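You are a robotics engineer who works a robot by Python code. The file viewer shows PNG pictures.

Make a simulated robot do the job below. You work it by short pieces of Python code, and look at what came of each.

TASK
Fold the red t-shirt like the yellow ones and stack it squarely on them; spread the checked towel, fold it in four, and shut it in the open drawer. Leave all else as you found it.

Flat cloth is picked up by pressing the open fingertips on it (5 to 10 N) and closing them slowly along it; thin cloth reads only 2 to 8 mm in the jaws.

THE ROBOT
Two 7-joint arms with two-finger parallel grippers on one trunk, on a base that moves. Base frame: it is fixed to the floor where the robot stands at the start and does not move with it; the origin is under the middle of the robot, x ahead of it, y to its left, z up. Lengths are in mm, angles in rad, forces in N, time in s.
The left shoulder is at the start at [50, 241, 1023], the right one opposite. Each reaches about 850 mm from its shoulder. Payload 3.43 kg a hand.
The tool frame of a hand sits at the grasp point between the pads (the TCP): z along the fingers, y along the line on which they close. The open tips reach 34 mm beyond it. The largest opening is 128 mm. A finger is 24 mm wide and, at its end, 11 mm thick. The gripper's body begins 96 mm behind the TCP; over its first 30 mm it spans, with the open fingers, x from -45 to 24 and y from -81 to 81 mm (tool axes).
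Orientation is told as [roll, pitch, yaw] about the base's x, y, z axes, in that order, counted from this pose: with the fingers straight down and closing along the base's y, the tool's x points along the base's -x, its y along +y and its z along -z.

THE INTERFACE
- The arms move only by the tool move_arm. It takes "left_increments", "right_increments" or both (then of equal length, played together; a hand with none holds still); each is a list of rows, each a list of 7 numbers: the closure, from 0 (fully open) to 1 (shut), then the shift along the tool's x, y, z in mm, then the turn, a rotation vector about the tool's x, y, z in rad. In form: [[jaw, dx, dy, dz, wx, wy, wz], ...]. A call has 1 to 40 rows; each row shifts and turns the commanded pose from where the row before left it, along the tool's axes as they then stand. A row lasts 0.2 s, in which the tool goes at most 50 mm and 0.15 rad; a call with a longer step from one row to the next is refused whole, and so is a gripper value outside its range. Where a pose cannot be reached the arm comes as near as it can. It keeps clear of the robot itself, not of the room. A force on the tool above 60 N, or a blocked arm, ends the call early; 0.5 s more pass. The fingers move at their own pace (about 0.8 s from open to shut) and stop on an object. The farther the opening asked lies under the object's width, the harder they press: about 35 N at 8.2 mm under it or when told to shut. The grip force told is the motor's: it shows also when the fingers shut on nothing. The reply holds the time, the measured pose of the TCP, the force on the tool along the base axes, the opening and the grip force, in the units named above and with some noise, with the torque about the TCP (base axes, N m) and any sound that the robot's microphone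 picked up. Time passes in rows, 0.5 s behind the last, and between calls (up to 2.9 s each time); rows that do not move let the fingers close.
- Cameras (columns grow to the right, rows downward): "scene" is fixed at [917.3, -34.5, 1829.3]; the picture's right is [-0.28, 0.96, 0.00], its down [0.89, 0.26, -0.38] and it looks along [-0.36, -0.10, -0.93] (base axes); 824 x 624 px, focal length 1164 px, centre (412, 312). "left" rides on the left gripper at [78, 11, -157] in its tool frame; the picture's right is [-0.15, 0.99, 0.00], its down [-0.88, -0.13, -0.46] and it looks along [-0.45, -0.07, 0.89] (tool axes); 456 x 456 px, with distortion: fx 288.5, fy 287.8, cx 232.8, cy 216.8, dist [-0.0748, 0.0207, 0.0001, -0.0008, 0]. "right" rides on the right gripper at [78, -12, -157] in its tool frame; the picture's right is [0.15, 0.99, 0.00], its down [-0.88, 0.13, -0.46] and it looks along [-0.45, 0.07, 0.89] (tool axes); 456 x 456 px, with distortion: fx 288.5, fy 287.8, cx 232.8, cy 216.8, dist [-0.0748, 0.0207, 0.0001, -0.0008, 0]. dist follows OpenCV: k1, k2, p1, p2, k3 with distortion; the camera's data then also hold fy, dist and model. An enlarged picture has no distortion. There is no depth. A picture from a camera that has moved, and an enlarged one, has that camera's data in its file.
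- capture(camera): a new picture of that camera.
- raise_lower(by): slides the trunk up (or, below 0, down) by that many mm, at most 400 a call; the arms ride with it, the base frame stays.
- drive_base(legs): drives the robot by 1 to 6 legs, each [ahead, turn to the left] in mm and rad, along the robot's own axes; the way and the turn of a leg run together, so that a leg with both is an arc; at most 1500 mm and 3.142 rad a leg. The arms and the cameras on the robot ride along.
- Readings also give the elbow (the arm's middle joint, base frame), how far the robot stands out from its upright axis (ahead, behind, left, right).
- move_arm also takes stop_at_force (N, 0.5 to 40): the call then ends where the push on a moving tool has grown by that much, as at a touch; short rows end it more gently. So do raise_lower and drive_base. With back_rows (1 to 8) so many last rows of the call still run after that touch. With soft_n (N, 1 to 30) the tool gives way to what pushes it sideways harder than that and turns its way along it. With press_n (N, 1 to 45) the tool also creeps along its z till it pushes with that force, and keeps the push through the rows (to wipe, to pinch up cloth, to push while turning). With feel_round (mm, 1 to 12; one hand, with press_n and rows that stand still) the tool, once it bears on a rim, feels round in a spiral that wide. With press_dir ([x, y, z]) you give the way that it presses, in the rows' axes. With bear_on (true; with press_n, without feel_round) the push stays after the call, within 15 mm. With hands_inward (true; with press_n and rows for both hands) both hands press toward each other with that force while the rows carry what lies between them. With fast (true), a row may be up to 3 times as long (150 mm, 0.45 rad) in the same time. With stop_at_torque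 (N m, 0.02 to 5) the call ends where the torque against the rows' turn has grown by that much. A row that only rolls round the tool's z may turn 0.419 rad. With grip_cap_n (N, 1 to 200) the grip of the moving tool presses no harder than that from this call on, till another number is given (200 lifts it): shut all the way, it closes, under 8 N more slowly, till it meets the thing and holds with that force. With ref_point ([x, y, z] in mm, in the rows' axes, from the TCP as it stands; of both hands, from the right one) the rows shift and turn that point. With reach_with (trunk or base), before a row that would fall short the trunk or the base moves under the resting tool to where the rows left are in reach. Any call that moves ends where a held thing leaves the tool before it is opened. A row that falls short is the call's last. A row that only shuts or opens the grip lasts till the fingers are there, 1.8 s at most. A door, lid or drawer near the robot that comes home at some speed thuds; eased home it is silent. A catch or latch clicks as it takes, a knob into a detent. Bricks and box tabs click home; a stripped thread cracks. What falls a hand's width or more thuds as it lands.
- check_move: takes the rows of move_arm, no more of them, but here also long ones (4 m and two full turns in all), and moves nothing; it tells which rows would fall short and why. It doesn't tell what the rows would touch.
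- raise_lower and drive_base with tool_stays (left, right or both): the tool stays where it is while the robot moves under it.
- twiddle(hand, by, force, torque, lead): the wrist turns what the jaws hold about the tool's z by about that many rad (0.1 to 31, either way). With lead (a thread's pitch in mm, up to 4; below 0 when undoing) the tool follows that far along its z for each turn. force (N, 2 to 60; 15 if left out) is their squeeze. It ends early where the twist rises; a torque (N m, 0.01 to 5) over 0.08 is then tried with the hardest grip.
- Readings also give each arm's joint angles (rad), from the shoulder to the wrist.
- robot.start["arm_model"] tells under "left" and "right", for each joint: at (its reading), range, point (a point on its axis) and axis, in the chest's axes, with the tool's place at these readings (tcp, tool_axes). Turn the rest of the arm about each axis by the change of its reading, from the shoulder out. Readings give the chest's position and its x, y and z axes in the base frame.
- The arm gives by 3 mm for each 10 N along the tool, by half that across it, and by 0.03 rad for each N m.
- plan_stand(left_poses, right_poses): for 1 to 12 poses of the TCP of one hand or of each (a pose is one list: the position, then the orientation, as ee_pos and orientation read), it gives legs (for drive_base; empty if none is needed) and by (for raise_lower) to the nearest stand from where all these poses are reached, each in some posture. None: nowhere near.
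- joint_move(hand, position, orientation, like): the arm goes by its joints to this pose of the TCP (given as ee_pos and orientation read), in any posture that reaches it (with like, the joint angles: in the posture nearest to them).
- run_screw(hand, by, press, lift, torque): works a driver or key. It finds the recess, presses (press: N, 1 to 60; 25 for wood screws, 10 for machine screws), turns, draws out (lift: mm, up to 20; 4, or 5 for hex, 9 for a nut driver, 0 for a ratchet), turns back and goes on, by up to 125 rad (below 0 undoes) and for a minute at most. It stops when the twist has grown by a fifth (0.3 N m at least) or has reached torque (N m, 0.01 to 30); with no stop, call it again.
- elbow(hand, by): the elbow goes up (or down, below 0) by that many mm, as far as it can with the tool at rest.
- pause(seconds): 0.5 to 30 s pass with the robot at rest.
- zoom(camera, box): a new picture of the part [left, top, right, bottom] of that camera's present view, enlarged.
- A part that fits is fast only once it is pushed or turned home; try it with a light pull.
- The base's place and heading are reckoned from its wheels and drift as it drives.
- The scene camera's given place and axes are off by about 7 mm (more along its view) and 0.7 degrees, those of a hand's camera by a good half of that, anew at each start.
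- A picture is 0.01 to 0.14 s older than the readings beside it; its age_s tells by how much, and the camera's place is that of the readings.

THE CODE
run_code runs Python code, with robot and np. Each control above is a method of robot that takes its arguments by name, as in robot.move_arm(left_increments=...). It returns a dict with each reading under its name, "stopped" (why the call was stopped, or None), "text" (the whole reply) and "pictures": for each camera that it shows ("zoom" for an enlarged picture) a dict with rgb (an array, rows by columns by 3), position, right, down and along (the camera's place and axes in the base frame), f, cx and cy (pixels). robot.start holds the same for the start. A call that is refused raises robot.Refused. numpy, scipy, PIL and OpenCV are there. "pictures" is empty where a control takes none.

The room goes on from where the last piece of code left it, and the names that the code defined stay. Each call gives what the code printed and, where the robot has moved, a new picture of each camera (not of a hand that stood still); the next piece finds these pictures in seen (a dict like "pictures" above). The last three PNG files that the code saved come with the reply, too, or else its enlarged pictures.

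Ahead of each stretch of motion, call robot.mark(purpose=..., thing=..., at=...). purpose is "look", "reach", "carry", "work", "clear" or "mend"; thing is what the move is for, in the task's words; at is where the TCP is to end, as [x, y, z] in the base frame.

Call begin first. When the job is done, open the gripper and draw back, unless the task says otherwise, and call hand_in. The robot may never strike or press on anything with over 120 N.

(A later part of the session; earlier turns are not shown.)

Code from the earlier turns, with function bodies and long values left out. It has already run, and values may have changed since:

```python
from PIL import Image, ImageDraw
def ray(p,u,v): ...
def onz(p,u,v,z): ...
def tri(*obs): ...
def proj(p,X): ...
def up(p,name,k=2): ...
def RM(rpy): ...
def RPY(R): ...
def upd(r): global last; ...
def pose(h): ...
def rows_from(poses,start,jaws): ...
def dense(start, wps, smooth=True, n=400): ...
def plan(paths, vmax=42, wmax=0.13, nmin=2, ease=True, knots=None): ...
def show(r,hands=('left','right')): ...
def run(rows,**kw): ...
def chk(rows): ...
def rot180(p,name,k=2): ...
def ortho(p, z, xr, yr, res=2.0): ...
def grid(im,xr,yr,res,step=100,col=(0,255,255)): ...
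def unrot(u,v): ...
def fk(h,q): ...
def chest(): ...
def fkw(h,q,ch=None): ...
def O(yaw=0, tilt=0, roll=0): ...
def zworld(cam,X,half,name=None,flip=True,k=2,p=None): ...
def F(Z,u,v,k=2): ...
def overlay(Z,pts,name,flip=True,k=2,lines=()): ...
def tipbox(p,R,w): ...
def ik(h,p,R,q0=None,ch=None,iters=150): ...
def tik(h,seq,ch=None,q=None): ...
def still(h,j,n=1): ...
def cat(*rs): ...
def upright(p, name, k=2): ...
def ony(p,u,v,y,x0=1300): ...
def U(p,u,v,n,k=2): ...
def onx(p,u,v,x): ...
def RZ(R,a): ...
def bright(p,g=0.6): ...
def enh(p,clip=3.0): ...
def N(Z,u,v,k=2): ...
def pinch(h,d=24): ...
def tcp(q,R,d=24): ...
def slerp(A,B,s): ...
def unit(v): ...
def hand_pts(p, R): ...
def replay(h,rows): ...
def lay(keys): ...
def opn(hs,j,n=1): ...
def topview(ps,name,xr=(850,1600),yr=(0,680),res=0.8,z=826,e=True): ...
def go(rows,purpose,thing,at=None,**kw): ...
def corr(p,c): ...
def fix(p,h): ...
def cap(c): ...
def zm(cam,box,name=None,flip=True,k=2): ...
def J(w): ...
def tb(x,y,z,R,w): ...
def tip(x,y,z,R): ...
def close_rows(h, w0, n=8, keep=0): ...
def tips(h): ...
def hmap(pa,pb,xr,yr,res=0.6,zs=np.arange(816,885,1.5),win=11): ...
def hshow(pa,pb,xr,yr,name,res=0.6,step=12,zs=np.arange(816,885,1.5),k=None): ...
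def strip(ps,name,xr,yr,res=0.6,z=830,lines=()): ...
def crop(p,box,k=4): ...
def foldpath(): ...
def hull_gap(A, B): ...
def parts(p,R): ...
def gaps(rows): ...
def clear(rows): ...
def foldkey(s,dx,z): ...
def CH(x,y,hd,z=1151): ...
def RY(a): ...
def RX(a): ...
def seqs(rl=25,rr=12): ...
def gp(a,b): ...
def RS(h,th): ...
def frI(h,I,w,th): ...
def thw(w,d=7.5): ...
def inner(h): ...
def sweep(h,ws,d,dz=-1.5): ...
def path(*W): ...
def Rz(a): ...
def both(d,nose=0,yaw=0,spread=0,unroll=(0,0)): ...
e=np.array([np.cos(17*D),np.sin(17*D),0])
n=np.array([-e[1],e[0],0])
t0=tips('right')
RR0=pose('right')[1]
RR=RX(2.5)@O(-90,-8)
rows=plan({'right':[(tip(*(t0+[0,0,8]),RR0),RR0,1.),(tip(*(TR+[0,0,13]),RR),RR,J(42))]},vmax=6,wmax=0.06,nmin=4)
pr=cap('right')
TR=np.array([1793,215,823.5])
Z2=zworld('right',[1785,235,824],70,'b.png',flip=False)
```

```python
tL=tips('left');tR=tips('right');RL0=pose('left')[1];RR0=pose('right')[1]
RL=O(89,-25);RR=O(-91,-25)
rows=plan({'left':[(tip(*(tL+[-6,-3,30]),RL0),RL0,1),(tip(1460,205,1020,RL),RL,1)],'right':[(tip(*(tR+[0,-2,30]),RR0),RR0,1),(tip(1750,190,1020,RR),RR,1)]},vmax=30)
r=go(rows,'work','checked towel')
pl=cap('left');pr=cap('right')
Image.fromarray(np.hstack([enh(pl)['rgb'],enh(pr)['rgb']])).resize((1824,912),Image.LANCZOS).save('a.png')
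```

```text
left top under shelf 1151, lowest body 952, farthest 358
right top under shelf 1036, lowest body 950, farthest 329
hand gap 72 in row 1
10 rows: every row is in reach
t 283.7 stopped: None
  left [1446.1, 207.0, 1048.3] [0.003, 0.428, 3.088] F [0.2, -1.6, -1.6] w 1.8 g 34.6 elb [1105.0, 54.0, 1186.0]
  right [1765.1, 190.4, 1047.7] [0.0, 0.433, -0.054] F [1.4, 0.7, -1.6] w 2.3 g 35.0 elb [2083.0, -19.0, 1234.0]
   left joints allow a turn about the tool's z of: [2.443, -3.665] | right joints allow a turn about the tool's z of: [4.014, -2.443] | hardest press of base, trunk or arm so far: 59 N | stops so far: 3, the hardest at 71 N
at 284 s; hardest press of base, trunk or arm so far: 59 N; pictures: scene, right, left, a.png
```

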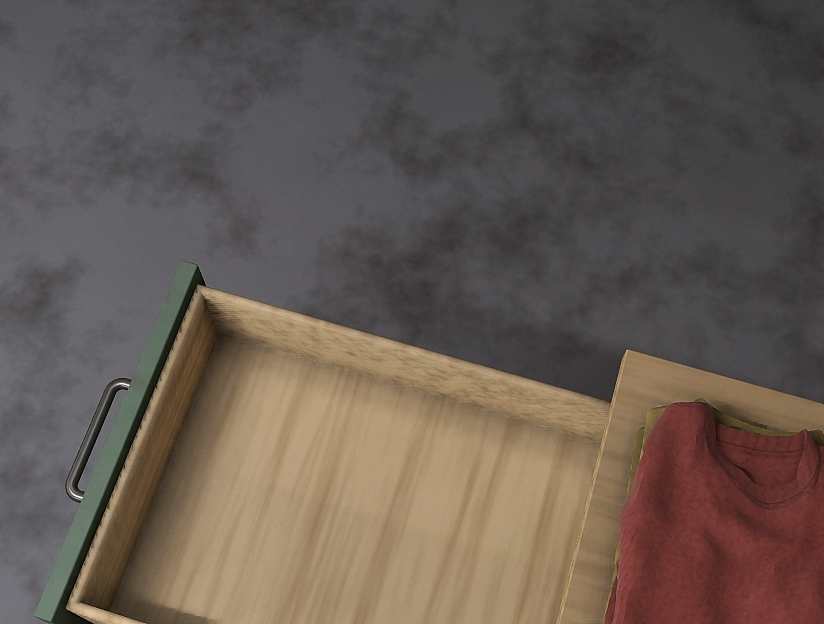

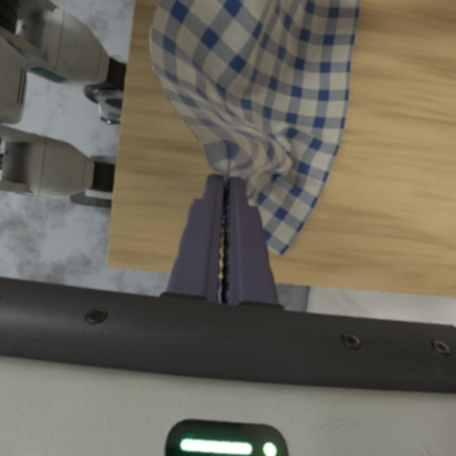

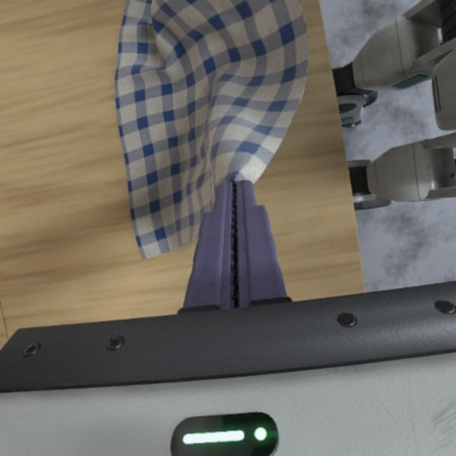

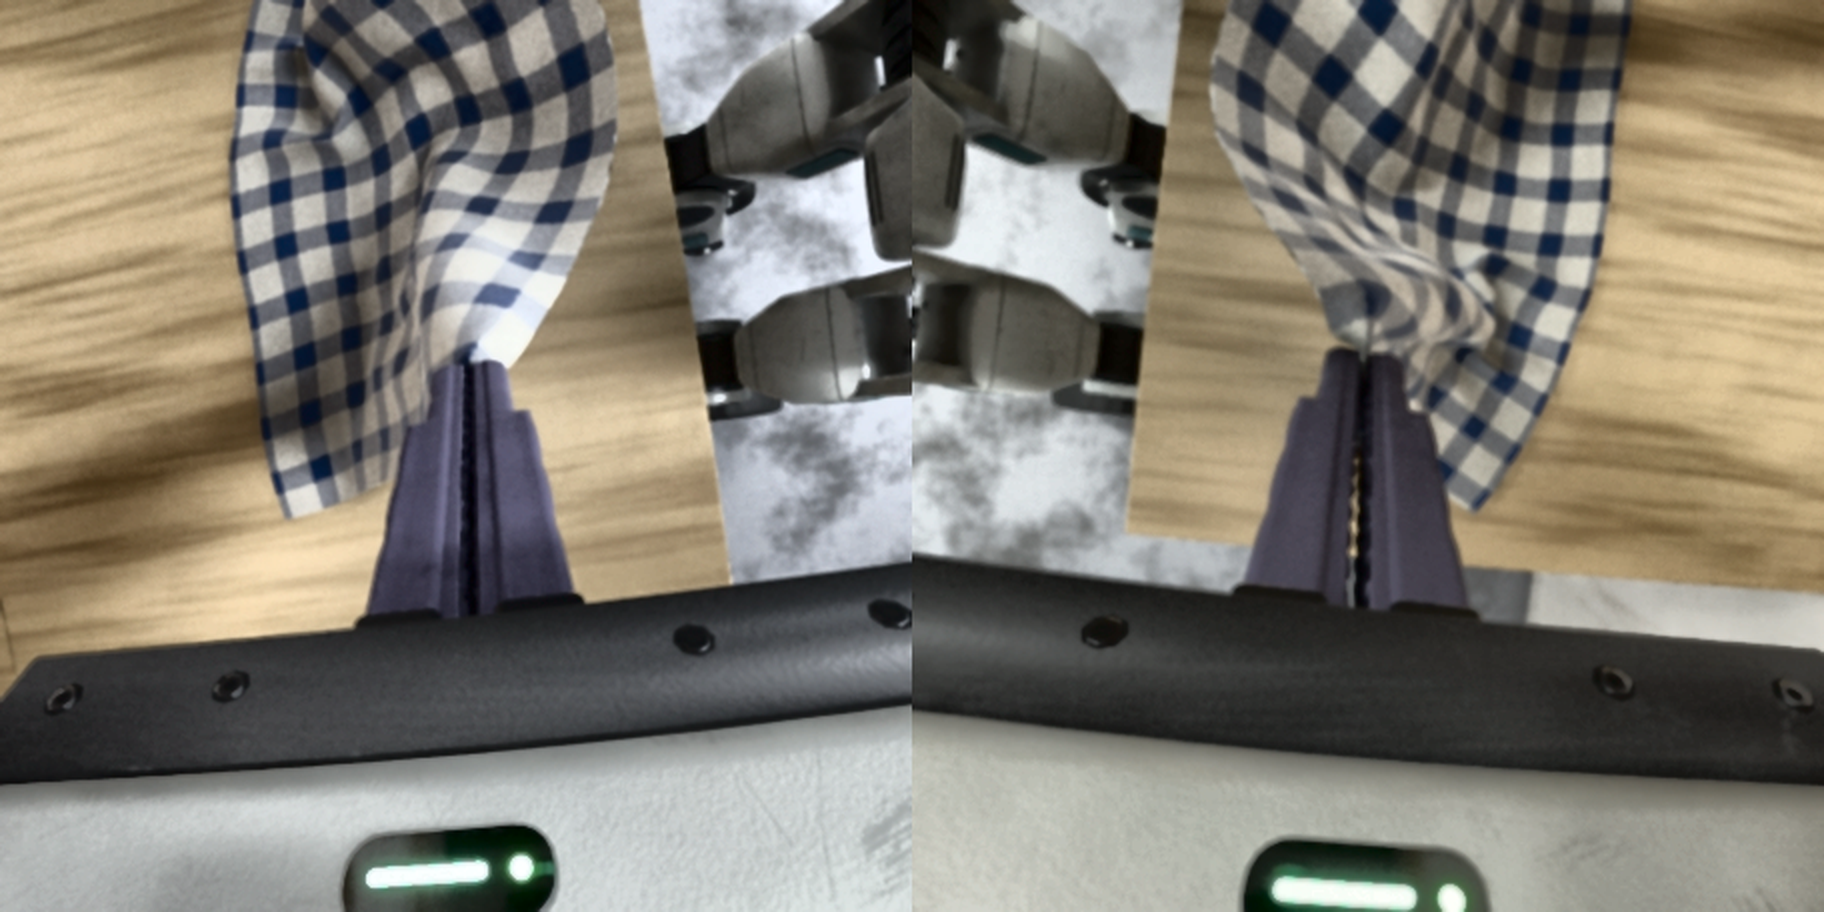

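```python
strip([pl,pr],'a.png',(1320,1880),(100,420),res=0.5,z=823)
print(onz(*N(pl,288,519),823),onz(*N(pr,1476-912,511),823))
```

```text
[1404.1  360.7  823. ] [1822.8  282.3  823. ]
at 284 s; hardest press of base, trunk or arm so far: 59 N; pictures: a.png
```

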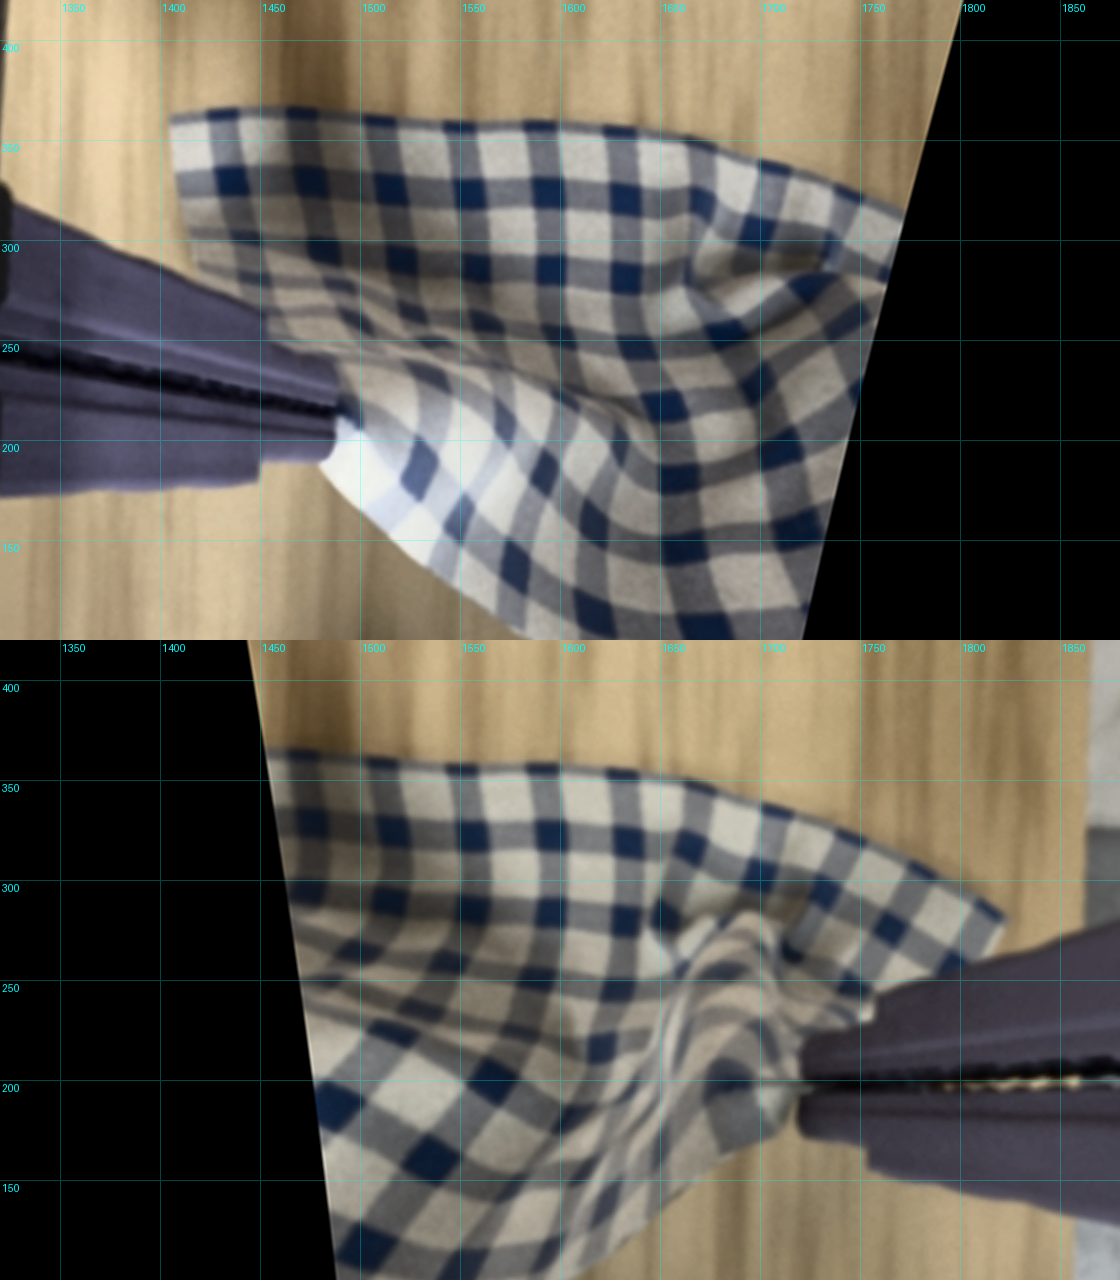

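```python
def TW(y,z,th,tl=-18,xc=1550,w=400,yaw=-2):
    out={}
    for h,s in (('left',-1),('right',1)):
        R=Rz(yaw)@RX(th)@O(92 if h=='left' else -88,tl)
        t=np.array([xc,y,z])+Rz(yaw)@np.array([s*w/2,0,0])
        out[h]=(t-34*R[:,2],R,1.)
    return out
W=[TW(220,1100,15,-22,1570,380),TW(300,1195,45),TW(500,1190,60),TW(440,1100,55),TW(280,940,45),TW(130,830,35,-8)]
for h in ('left','right'): tik(h,[w[h] for w in W])
rows=plan(path(*W));clear(rows);_=chk(rows)
```

```text
left [1367.1  218.9 1130.5] [1.89, 1.18, -1.29, 1.98, -1.16, 1.58, -0.69] err 0 0.00 elbow [1070.3   -1.2 1200.3]
left [1338.8  284.5 1217.9] [1.97, 1.24, -1.22, 2.01, -1.47, 1.4, -0.82] err 0 0.00 elbow [1062.5  -19.3 1205.1]
left [1338.6  479.4 1206.2] [1.77, 0.97, -1.32, 1.53, -1.75, 0.95, -1.1] err 0 0.00 elbow [1109.3   57.9 1194.7]
left [1338.7  420.9 1118.5] [1.66, 1.15, -1.37, 1.83, -1.83, 0.9, -0.93] err 0 0.00 elbow [1075.6   15.2 1168.4]
left [1338.8  264.5  962.9] [1.44, 1.52, -1.56, 2.37, -2.14, 0.77, -0.6] err 0 0.00 elbow [1036.4  -90.4 1147.8]
left [1344.7  117.8  857.6] [-0.35, 1.45, -0.24, 2.48, -2.57, 0.88, -0.42] err 59 0.07 elbow [1035.9 -121.3 1107.3]
right [1772.3  204.8 1130.5] [2.23, 1.01, -1.72, 1.98, -1.07, 1.35, -0.64] err 0 0.00 elbow [2083.3  -38.  1261.5]
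right [1759.6  269.8 1217.9] [2.35, 0.95, -1.69, 2.02, -1.46, 1.18, -0.55] err 0 0.00 elbow [2072.   -41.4 1288.4]
right [1759.4  464.7 1206.2] [2.07, 0.69, -1.78, 1.53, -1.77, 0.76, -0.73] err 0 0.00 elbow [2018.3   42.1 1270. ]
right [1759.5  406.2 1118.5] [2.03, 0.83, -1.85, 1.84, -1.96, 0.77, -0.48] err 0 0.00 elbow [2050.9   20.4 1246.4]
right [1759.6  249.8  962.9] [1.89, 1.07, -2.04, 2.39, -2.41, 0.88, -0.04] err 0 0.00 elbow [2095.6  -25.  1194.6]
right [1753.9  103.6  857.6] [1.89, 0.53, -2.5, 2.48, -2.69, 1.12, 0.71] err 54 0.05 elbow [1985.7   85.9 1222.7]
left top under shelf 1375, lowest body 882, farthest 456
right top under shelf 1375, lowest body 882, farthest 456
hand gap 239 in row 30
30 rows: left hand would fall short: row 26, 27, 28, 29, 30 (row 26: joint 4 at its end (1 is at the shoulder); short by 11.0 mm and 0.017 rad; the last pose is in reach with the trunk moved by -300.0 mm; with reach_with the robot looks for a place from which the rows are in reach)
right hand would fall short: row 26, 27, 28, 29, 30 (row 26: joint 4 at its end (1 is at the shoulder); short by 13.0 mm and 0.017 rad; the last pose is in reach with the trunk moved by -300.0 mm; with reach_with the robot looks for a place from which the rows are in reach)
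at 284 s; hardest press of base, trunk or arm so far: 59 N; pictures: scene
```

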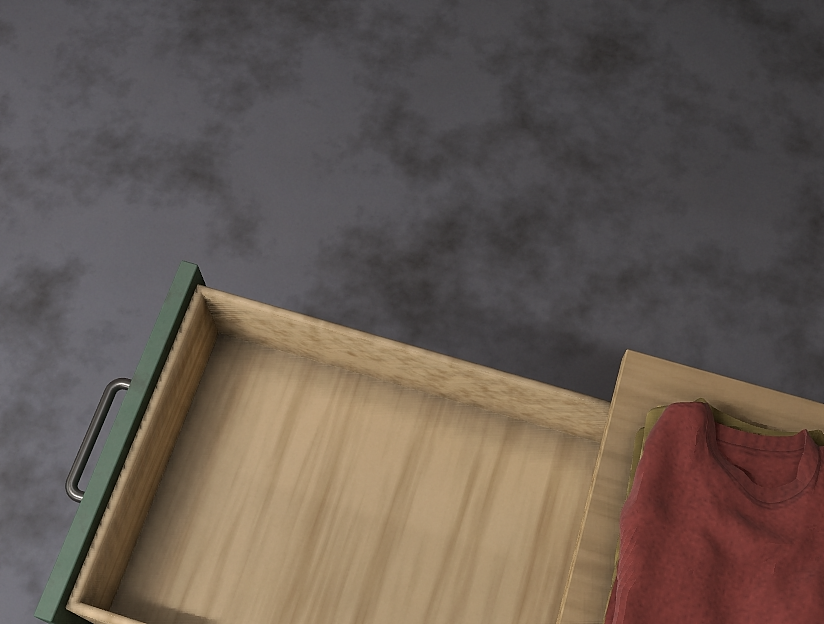

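```python
W=[TW(220,1100,15,-22,1575,380),TW(300,1195,45,xc=1565),TW(500,1190,60,xc=1565),TW(450,1100,52,xc=1565),TW(290,940,35,xc=1565),TW(135,830,17,-20,xc=1565)]
for h in ('left','right'): tik(h,[w[h] for w in W])
rows=plan(path(*W));clear(rows);_=chk(rows)
```

```text
left [1372.1  218.9 1130.5] [1.89, 1.17, -1.29, 1.99, -1.17, 1.57, -0.67] err 0 0.00 elbow [1072.1    1.9 1201.5]
left [1353.8  284.5 1217.9] [1.97, 1.2, -1.23, 2.02, -1.49, 1.4, -0.77] err 0 0.00 elbow [1067.4  -10.4 1209.6]
left [1353.6  479.4 1206.2] [1.77, 0.94, -1.32, 1.54, -1.78, 0.95, -1.06] err 0 0.00 elbow [1114.6   63.5 1196.5]
left [1353.7  431.9 1119.9] [1.68, 1.07, -1.37, 1.76, -1.8, 0.96, -0.93] err 0 0.00 elbow [1089.5   36.1 1173.9]
left [1354.   278.8  966.5] [1.49, 1.36, -1.5, 2.24, -1.87, 0.96, -0.69] err 0 0.00 elbow [1048.4  -43.  1147.5]
left [1353.2  133.1  860.6] [1.32, 1.55, -1.69, 2.47, -1.9, 0.9, -0.64] err 0 0.00 elbow [1034.7 -101.9 1144. ]
right [1777.3  204.8 1130.5] [2.23, 1.02, -1.72, 1.98, -1.07, 1.36, -0.65] err 0 0.00 elbow [2085.4  -40.7 1259.6]
right [1774.6  269.8 1217.9] [2.34, 0.99, -1.68, 2.02, -1.45, 1.18, -0.6] err 0 0.00 elbow [2079.6  -48.5 1280.7]
right [1774.4  464.7 1206.2] [2.07, 0.72, -1.77, 1.53, -1.75, 0.76, -0.78] err 0 0.00 elbow [2026.1   37.  1265.9]
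right [1774.5  417.2 1119.9] [2.02, 0.83, -1.83, 1.75, -1.82, 0.79, -0.63] err 0 0.00 elbow [2050.1   21.9 1245.3]
right [1774.7  264.1  966.5] [1.92, 1.06, -1.97, 2.24, -1.98, 0.87, -0.34] err 0 0.00 elbow [2094.1  -24.4 1201.8]
right [1776.2  118.3  860.6] [1.82, 1.21, -2.21, 2.48, -2.06, 0.84, -0.25] err 0 0.00 elbow [2115.   -62.7 1171.3]
left top under shelf 1376, lowest body 907, farthest 457
right top under shelf 1376, lowest body 907, farthest 457
hand gap 251 in row 1
30 rows: every row is in reach
at 284 s; hardest press of base, trunk or arm so far: 59 N; pictures: scene
```

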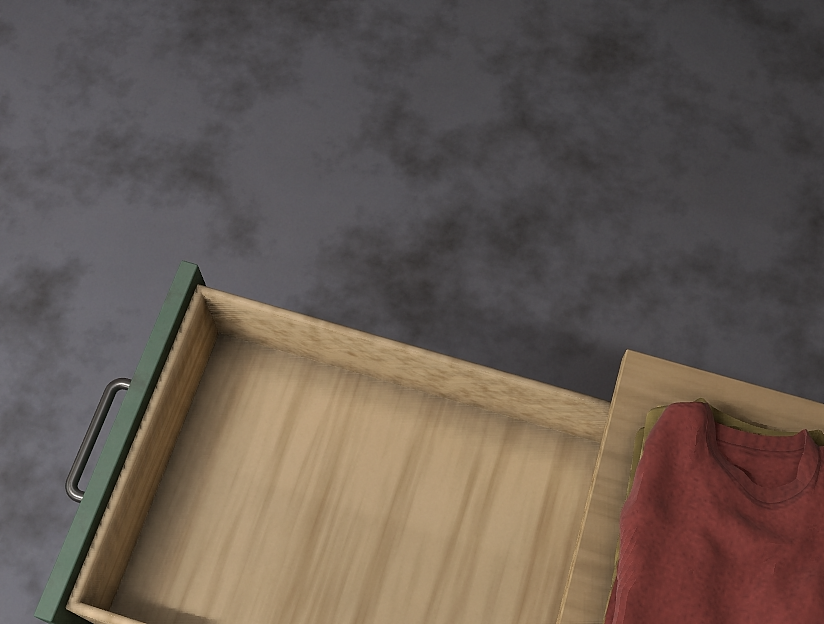

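```python
W=[TW(215,1100,18,-22,1578,370),TW(270,1190,48,xc=1565,w=396)]
r=go(plan(path(*W)),'work','checked towel')
pl=cap('left');pr=cap('right')
Image.fromarray(np.hstack([np.rot90(enh(pl)['rgb'],-1),np.rot90(enh(pr)['rgb'],1)])).resize((1824,912),Image.LANCZOS).save('a.png')
```

```text
left top under shelf 0, lowest body 1126, farthest 295
right top under shelf 0, lowest body 1125, farthest 288
hand gap 252 in row 1
8 rows: every row is in reach
t 286.4 stopped: None
  left [1354.6, 253.1, 1211.7] [-0.862, 0.211, 2.869] F [1.1, -2.3, -2.5] w 1.8 g 34.8 elb [1055.0, -34.0, 1199.0]
  right [1772.7, 239.5, 1210.5] [0.859, 0.217, 0.199] F [-0.3, 1.7, -1.3] w 2.3 g 35.0 elb [2092.0, -68.0, 1272.0]
   left joints allow a turn about the tool's z of: [2.269, -3.665] | right joints allow a turn about the tool's z of: [3.491, -2.443] | hardest press of base, trunk or arm so far: 59 N | stops so far: 3, the hardest at 71 N
at 287 s; hardest press of base, trunk or arm so far: 59 N; pictures: scene, right, left, a.png
```

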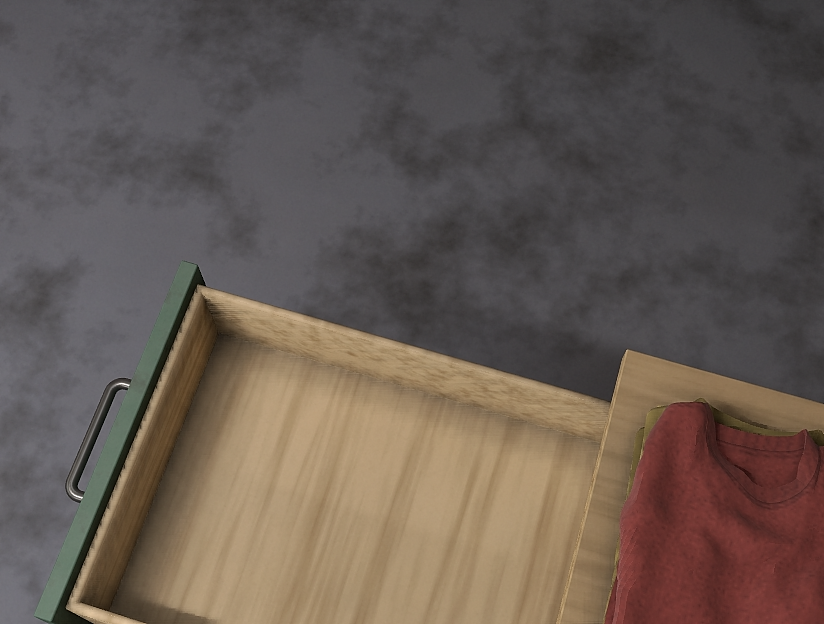

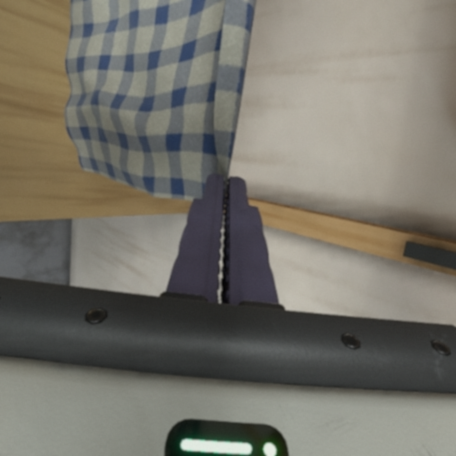

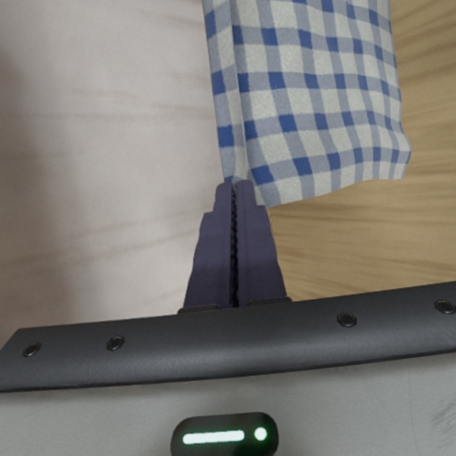

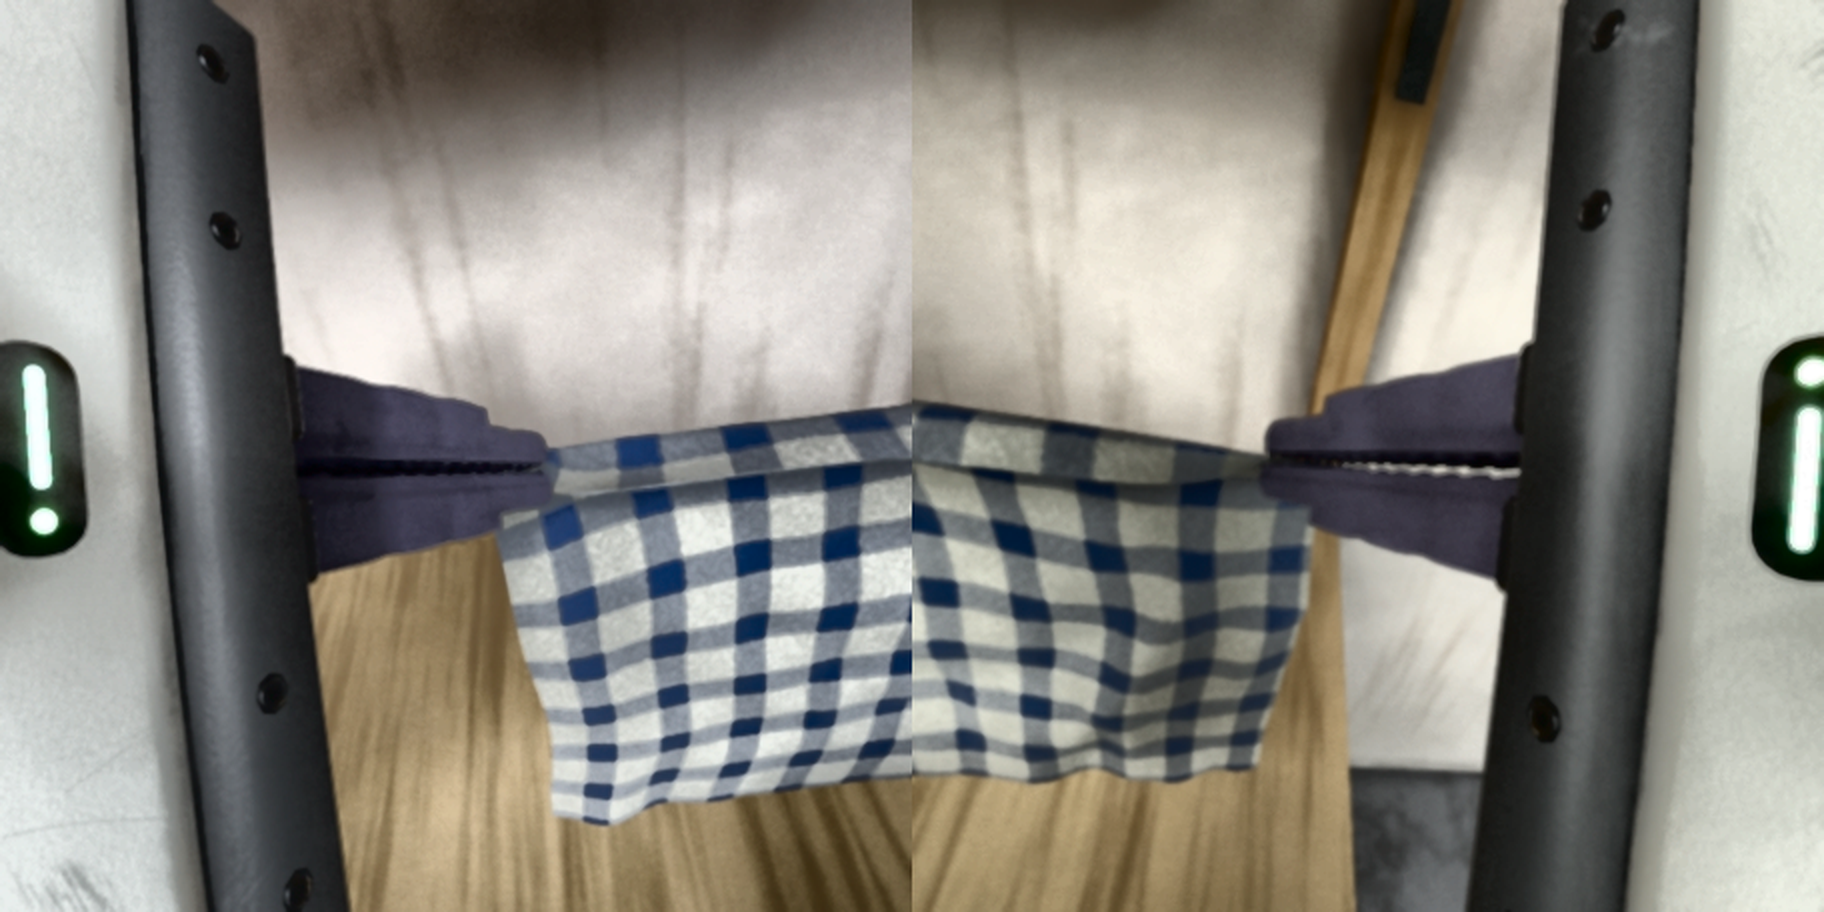

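```python
def UL(u,v): # pixel in the left picture turned clockwise, doubled
    x,y=(u+.5)/2-.5,(v+.5)/2-.5;return (pl,y,455-x)
def UR(u,v):
    x,y=(u-912+.5)/2-.5,(v+.5)/2-.5;return (pr,455-y,x)
for o in [UL(555,815),UL(600,823),UL(600,790),UL(600,752),UL(598,715),UL(588,668),UL(577,605),UL(562,525)]: print(ony(*o,282))
for o in [UR(1256,768),UR(1180,780),UR(1180,745),UR(1180,705),UR(1185,672),UR(1195,615),UR(1200,560),UR(1200,495)]: print(ony(*o,268))
print(tips('left'),tips('right'))
print(ony(*UR(1412,103),600))
```

```text
[1342.8  280.5  865.7]
[1374.   279.4  844.7]
[1377.7  279.3  906.1]
[1381.2  279.2  963.5]
[1382.9  279.1 1009.5]
[1381.1  279.2 1058.1]
[1380.3  279.2 1109.5]
[1379.1  279.2 1159.8]
[1772.8  251.5  963.5]
[1729.8  253.   938.9]
[1729.2  253.   988.1]
[1728.5  253.  1033.9]
[1730.3  253.  1065.9]
[1733.3  252.9 1111.4]
[1733.9  252.8 1146.2]
[1732.5  252.9 1179.3]
[1366.   276.7 1190.1] [1762.9  263.8 1188.8]
[1835.7  581.3 1267.6]
at 287 s; hardest press of base, trunk or arm so far: 59 N; pictures: none, as the robot has not moved
```

```python
W=[TW(420,1165,55,xc=1565,w=398),TW(495,1135,54,xc=1565,w=398),TW(455,1075,48,xc=1565,w=399),TW(335,955,36,xc=1565),TW(235,868,26,xc=1565),TW(150,829,18,-18,xc=1565)]
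rows=plan(path(*W),vmax=32)
r=go(rows,'work','checked towel')
pl=cap('left');pr=cap('right')
strip([pl,pr],'a.png',(1300,1880),(60,480),res=0.6,z=823)
print(tips('left'),tips('right'))
```

```text
left top under shelf 1342, lowest body 907, farthest 466
right top under shelf 1342, lowest body 907, farthest 466
hand gap 303 in row 1
25 rows: every row is in reach
t 294.5 stopped: None
  left [1355.3, 148.6, 859.0] [-0.337, 0.302, 3.004] F [1.2, -1.6, -0.6] w 1.8 g 34.9 elb [1037.0, -86.0, 1138.0]
  right [1776.7, 133.5, 860.1] [0.335, 0.297, 0.066] F [0.5, 0.6, -1.0] w 2.3 g 34.9 elb [2110.0, -50.0, 1166.0]
   left joints allow a turn about the tool's z of: [2.443, -3.491] | right joints allow a turn about the tool's z of: [3.316, -2.967] | hardest press of base, trunk or arm so far: 59 N | stops so far: 3, the hardest at 71 N
[1366.3  158.4  828.4] [1766.6  144.   829.4]
at 294 s; hardest press of base, trunk or arm so far: 59 N; pictures: scene, right, left, a.png
```

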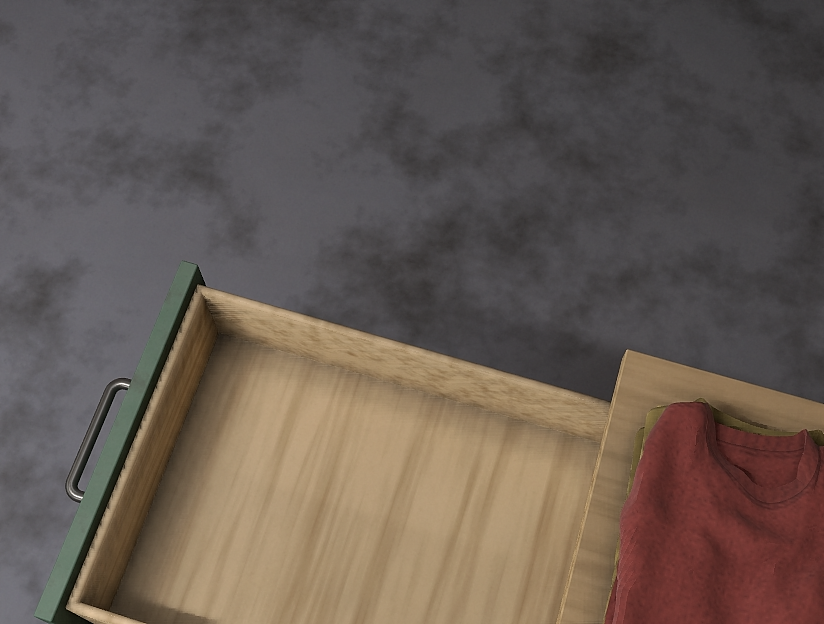

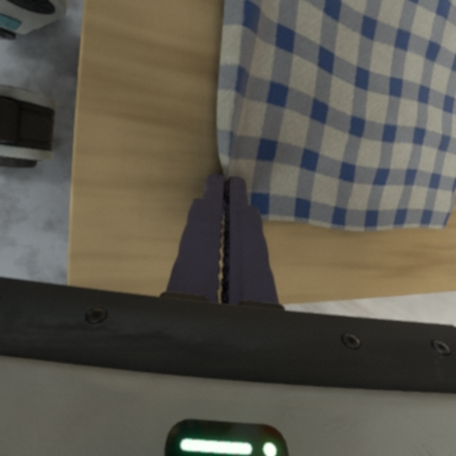

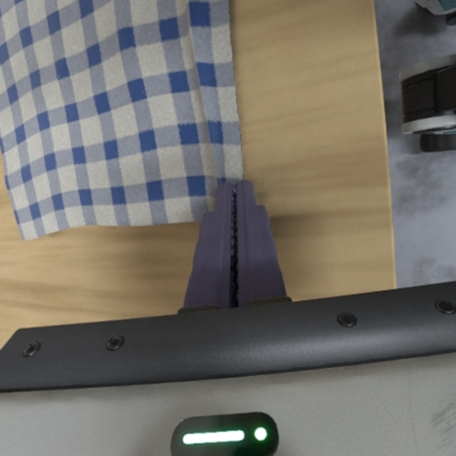

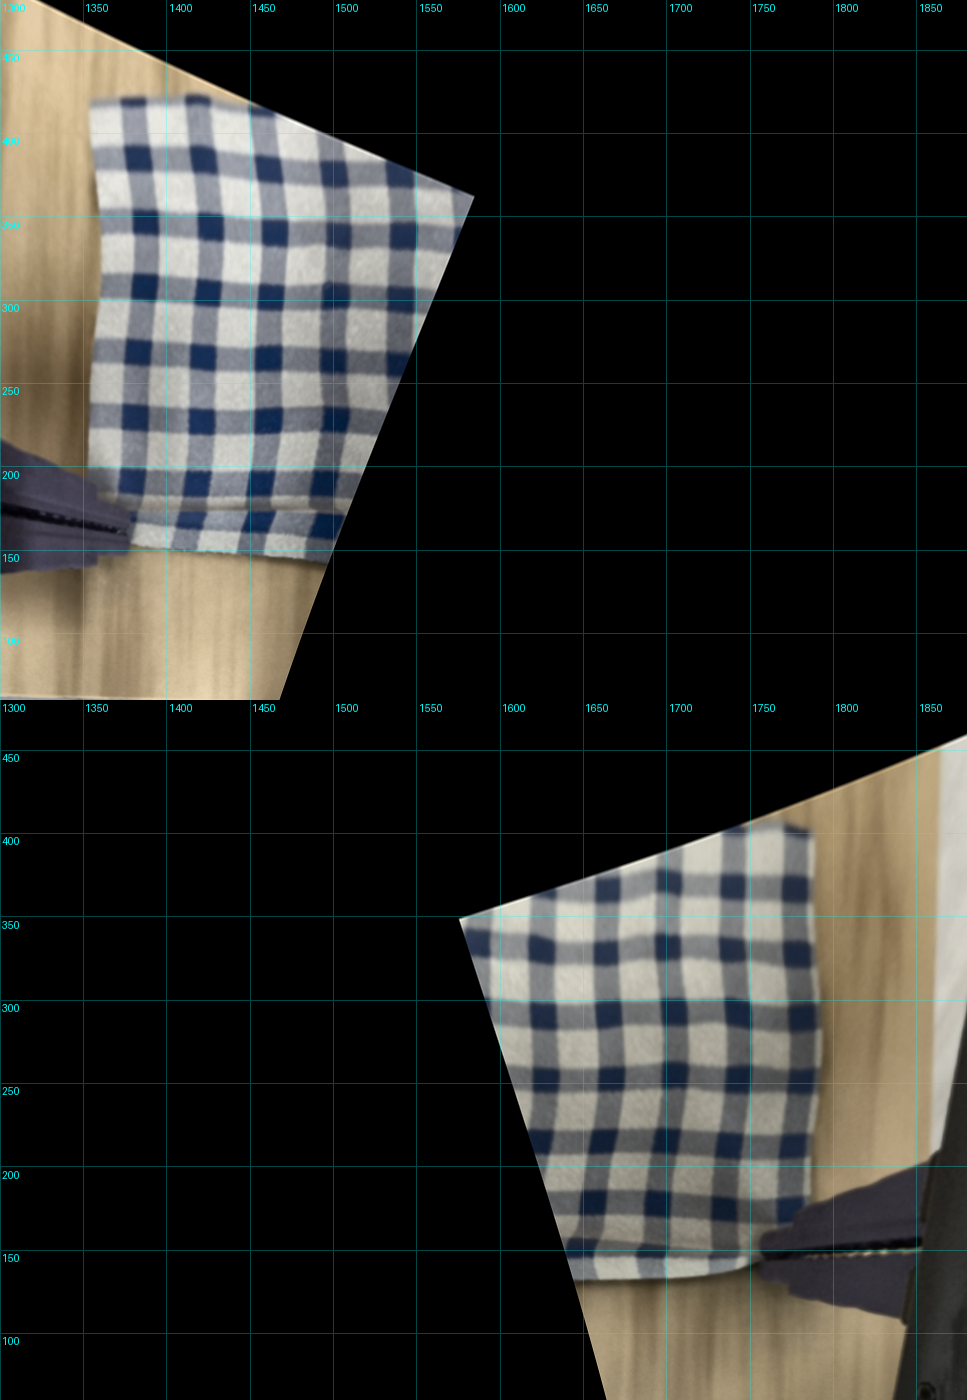

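```python
def wj(w,j): return {h:(v[0],v[1],j) for h,v in w.items()}
W=[wj(TW(141,835,12,-18,xc=1565),J(24)),wj(TW(142,862,8,-18,xc=1565,w=404),J(36)),wj(TW(260,960,0,-22,xc=1570,w=404),J(42))]
rows=plan(path(*W[:1]),wmax=0.04,nmin=3);r=go(rows,'clear','checked towel')
rows=plan(path(*W[1:]),vmax=35);r=go(rows,'clear','checked towel')
pl=cap('left');pr=cap('right')
strip([pl,pr],'a.png',(1300,1880),(60,480),res=0.6,z=823)
```

```text
left top under shelf 0, lowest body 912, farthest 211
right top under shelf 0, lowest body 913, farthest 211
hand gap 305 in row 3
3 rows: every row is in reach
t 295.7 stopped: None
  left [1354.5, 141.7, 867.6] [-0.213, 0.302, 3.044] F [-0.4, -0.1, -0.3] w 23.7 g 0.0 elb [1040.0, -74.0, 1138.0]
  right [1774.9, 126.8, 866.4] [0.216, 0.304, 0.028] F [1.8, 0.9, -1.3] w 24.2 g 0.2 elb [2106.0, -42.0, 1174.0]
   left joints allow a turn about the tool's z of: [2.269, -3.491] | right joints allow a turn about the tool's z of: [3.316, -2.793] | hardest press of base, trunk or arm so far: 59 N | stops so far: 3, the hardest at 71 N
left top under shelf 1210, lowest body 938, farthest 354
right top under shelf 1210, lowest body 937, farthest 355
hand gap 305 in row 1
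8 rows: every row is in reach
t 297.8 stopped: None
  left [1355.6, 267.4, 991.0] [0.0, 0.386, 3.101] F [0.3, -2.0, -1.3] w 41.6 g 0.0 elb [1088.0, 35.0, 1161.0]
  right [1784.3, 253.4, 992.1] [-0.005, 0.382, -0.03] F [1.6, -0.3, -1.8] w 40.3 g 0.1 elb [2061.0, 18.0, 1223.0]
   left joints allow a turn about the tool's z of: [2.094, -4.189] | right joints allow a turn about the tool's z of: [4.189, -2.269] | hardest press of base, trunk or arm so far: 59 N | stops so far: 3, the hardest at 71 N
at 298 s; hardest press of base, trunk or arm so far: 59 N; pictures: scene, right, left, a.png
```

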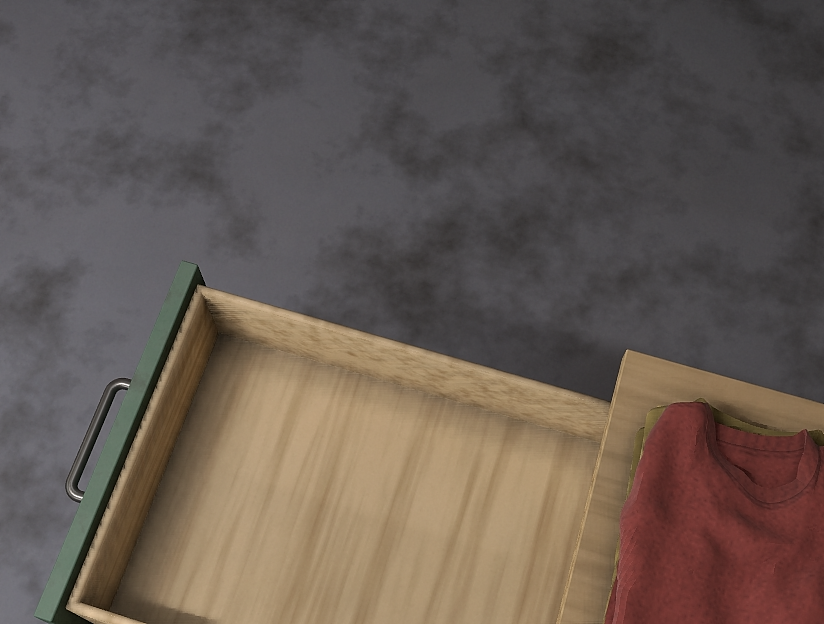

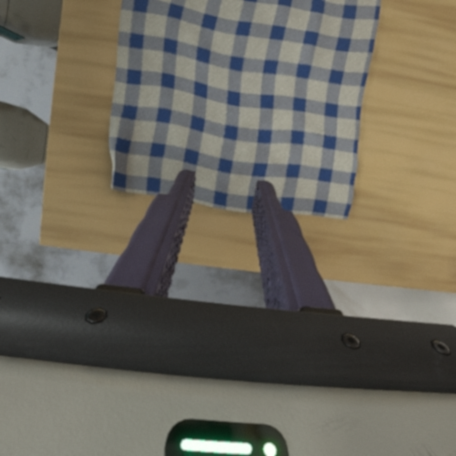

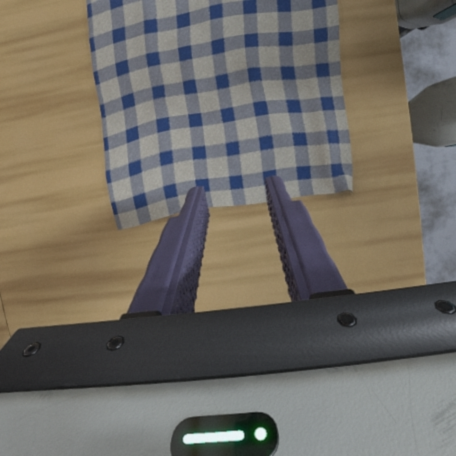

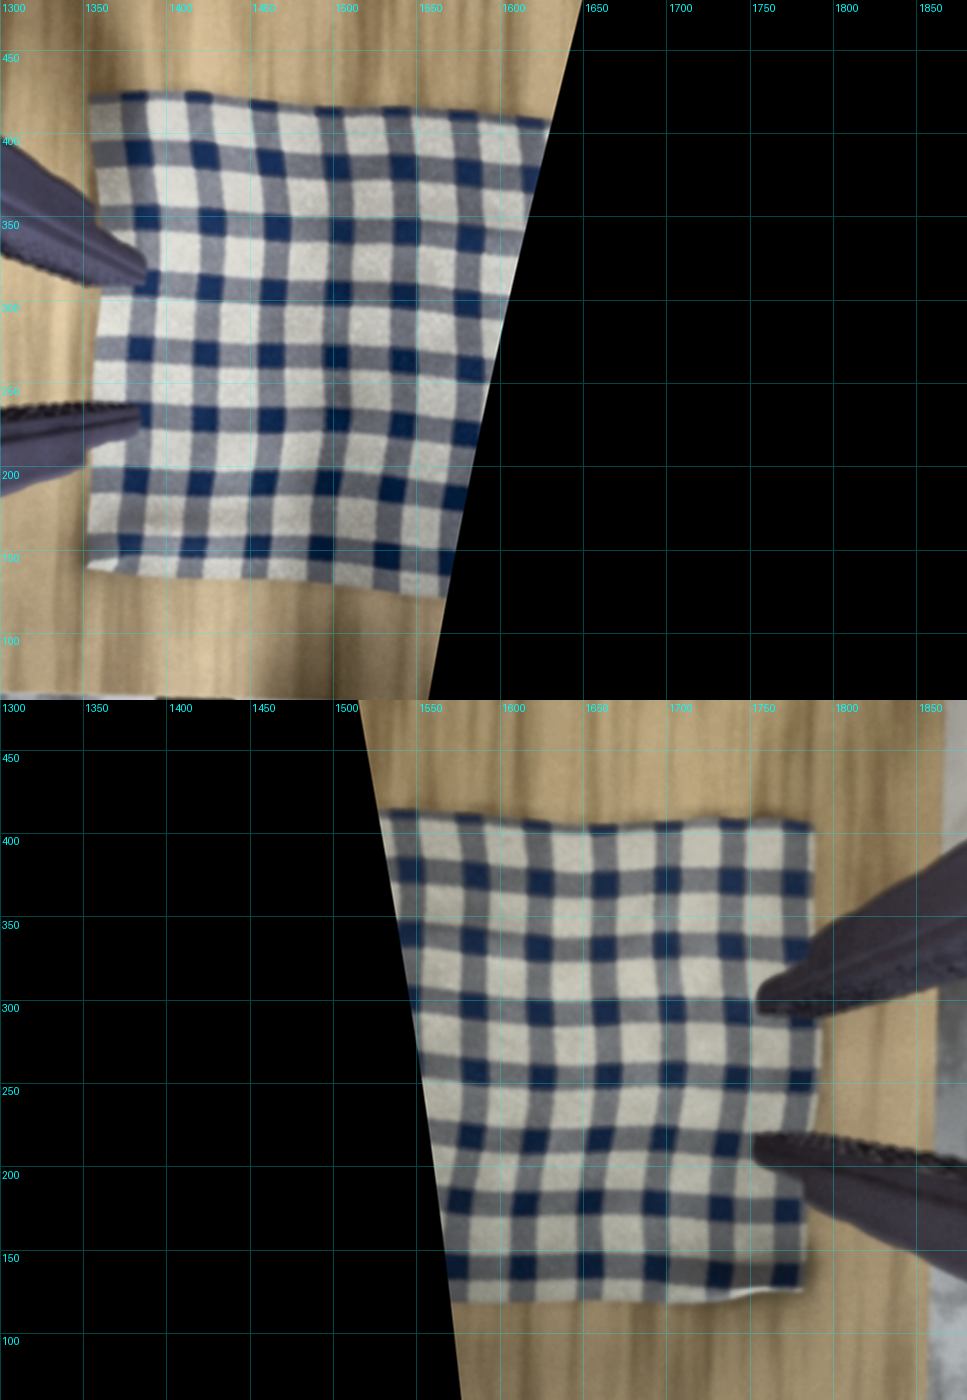

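```python
Za=zworld('left',[1365,145,823],40,p=pl);Zb=zworld('right',[1768,135,823],40,p=pr);Zc=zworld('left',[1368,410,823],40,p=pl);Zd=zworld('right',[1772,395,823],40,p=pr)
Image.fromarray(np.vstack([np.hstack([np.rot90(Zc['rgb'],-1),np.rot90(Zd['rgb'],1)]),np.hstack([np.rot90(Za['rgb'],-1),np.rot90(Zb['rgb'],1)])])).resize((1368,1368),Image.LANCZOS).save('a.png')
pl_sp,pr_sp=pl,pr
```

```text
at 298 s; hardest press of base, trunk or arm so far: 59 N; pictures: a.png
```

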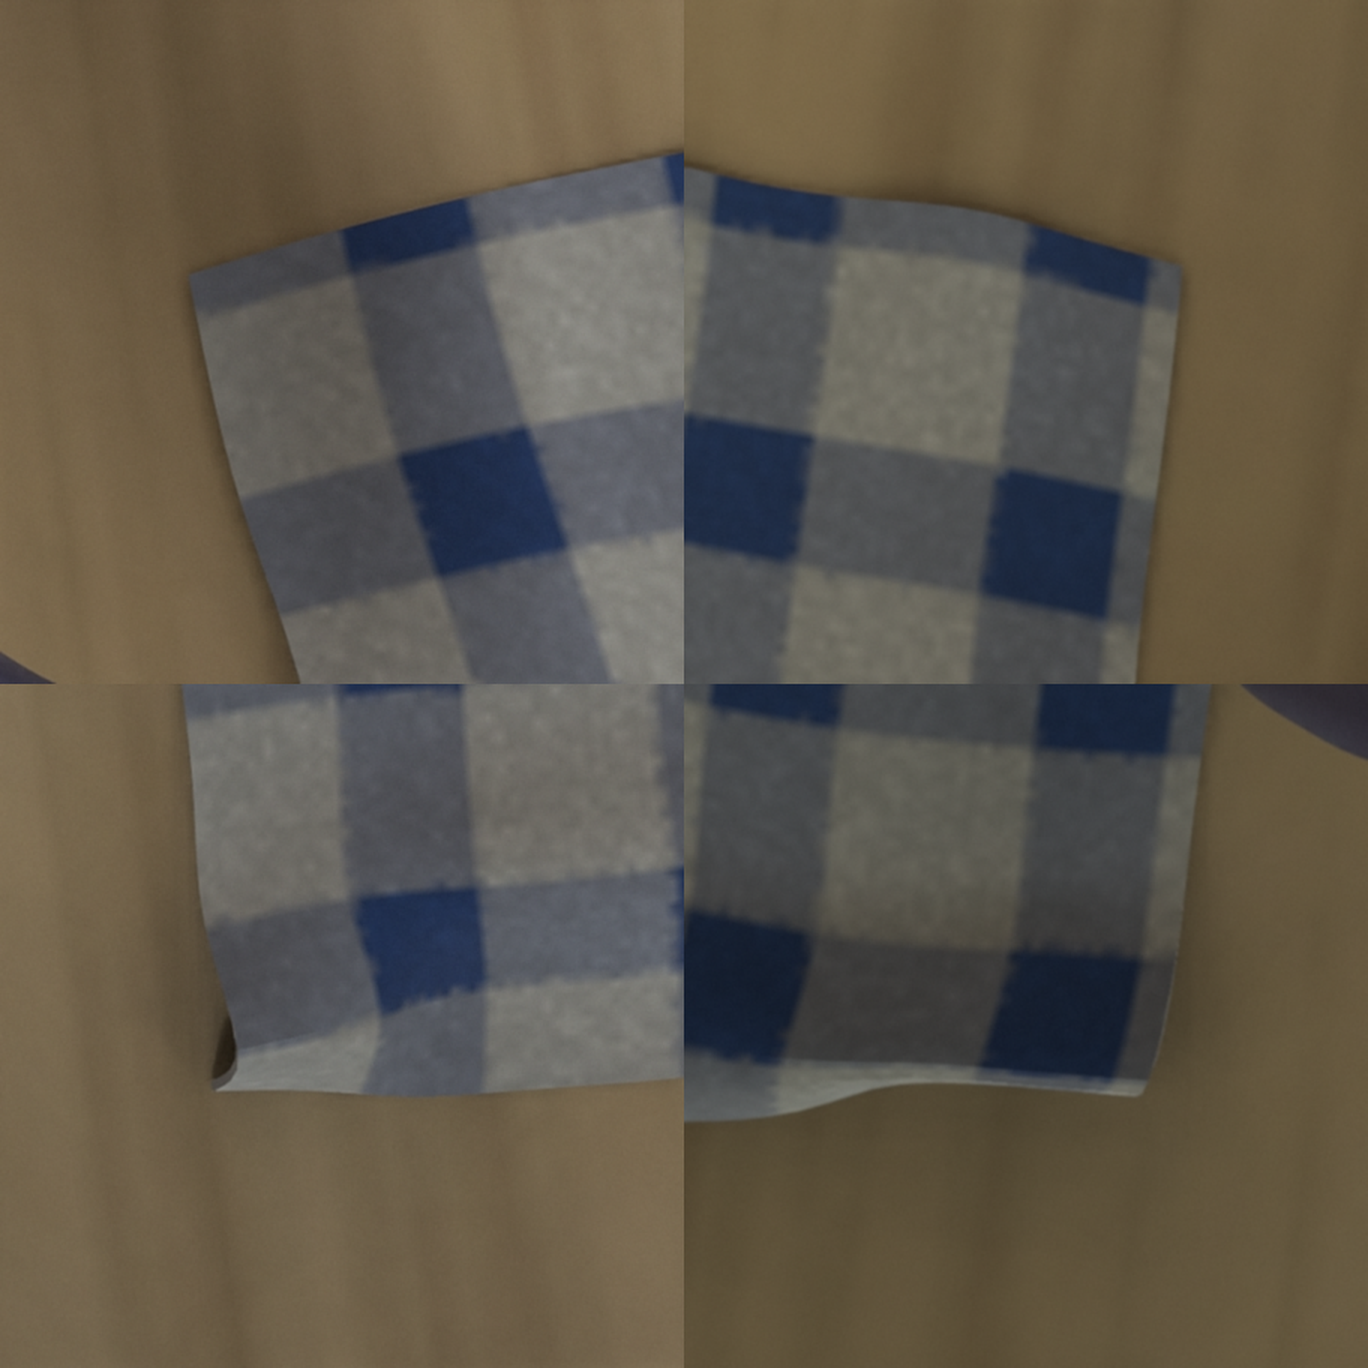

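```python
RL=Rz(-1)@RX(-2.5)@O(92,-8);RR=Rz(-2)@RX(-2.5)@O(-88,-8)
TL=np.array([1371,419,823.5]);TR=np.array([1772,402,823.5])
rows=plan({'left':[(tip(*TL,RL)+[0,-3,25],RL,J(42))],'right':[(tip(*TR,RR)+[0,-3,25],RR,J(42))]})
r=go(rows,'reach','checked towel')
pl=cap('left');pr=cap('right')
Z1=zworld('left',[1371,415,824],60,p=pl);overlay(enh(Z1),[],'a.png',flip=False,lines=tb(*TL,RL,42))
Z2=zworld('right',[1772,400,824],60,p=pr);overlay(enh(Z2),[],'b.png',flip=False,lines=tb(*TR,RR,42))
```

```text
left top under shelf 1250, lowest body 967, farthest 512
right top under shelf 1251, lowest body 967, farthest 509
hand gap 240 in row 5
5 rows: every row is in reach
t 299.2 stopped: None
  left [1365.3, 417.6, 881.7] [0.049, 0.141, 3.133] F [-0.8, -2.0, 0.3] w 41.6 g 0.1 elb [1231.0, 147.0, 1137.0]
  right [1776.9, 399.9, 882.2] [-0.047, 0.143, -0.04] F [1.6, 1.4, -0.7] w 40.3 g 0.0 elb [1907.0, 129.0, 1165.0]
   left joints allow a turn about the tool's z of: [1.745, -4.189] | right joints allow a turn about the tool's z of: [4.189, -1.745] | hardest press of base, trunk or arm so far: 59 N | stops so far: 3, the hardest at 71 N
at 299 s; hardest press of base, trunk or arm so far: 59 N; pictures: scene, right, left, a.png, b.png
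```

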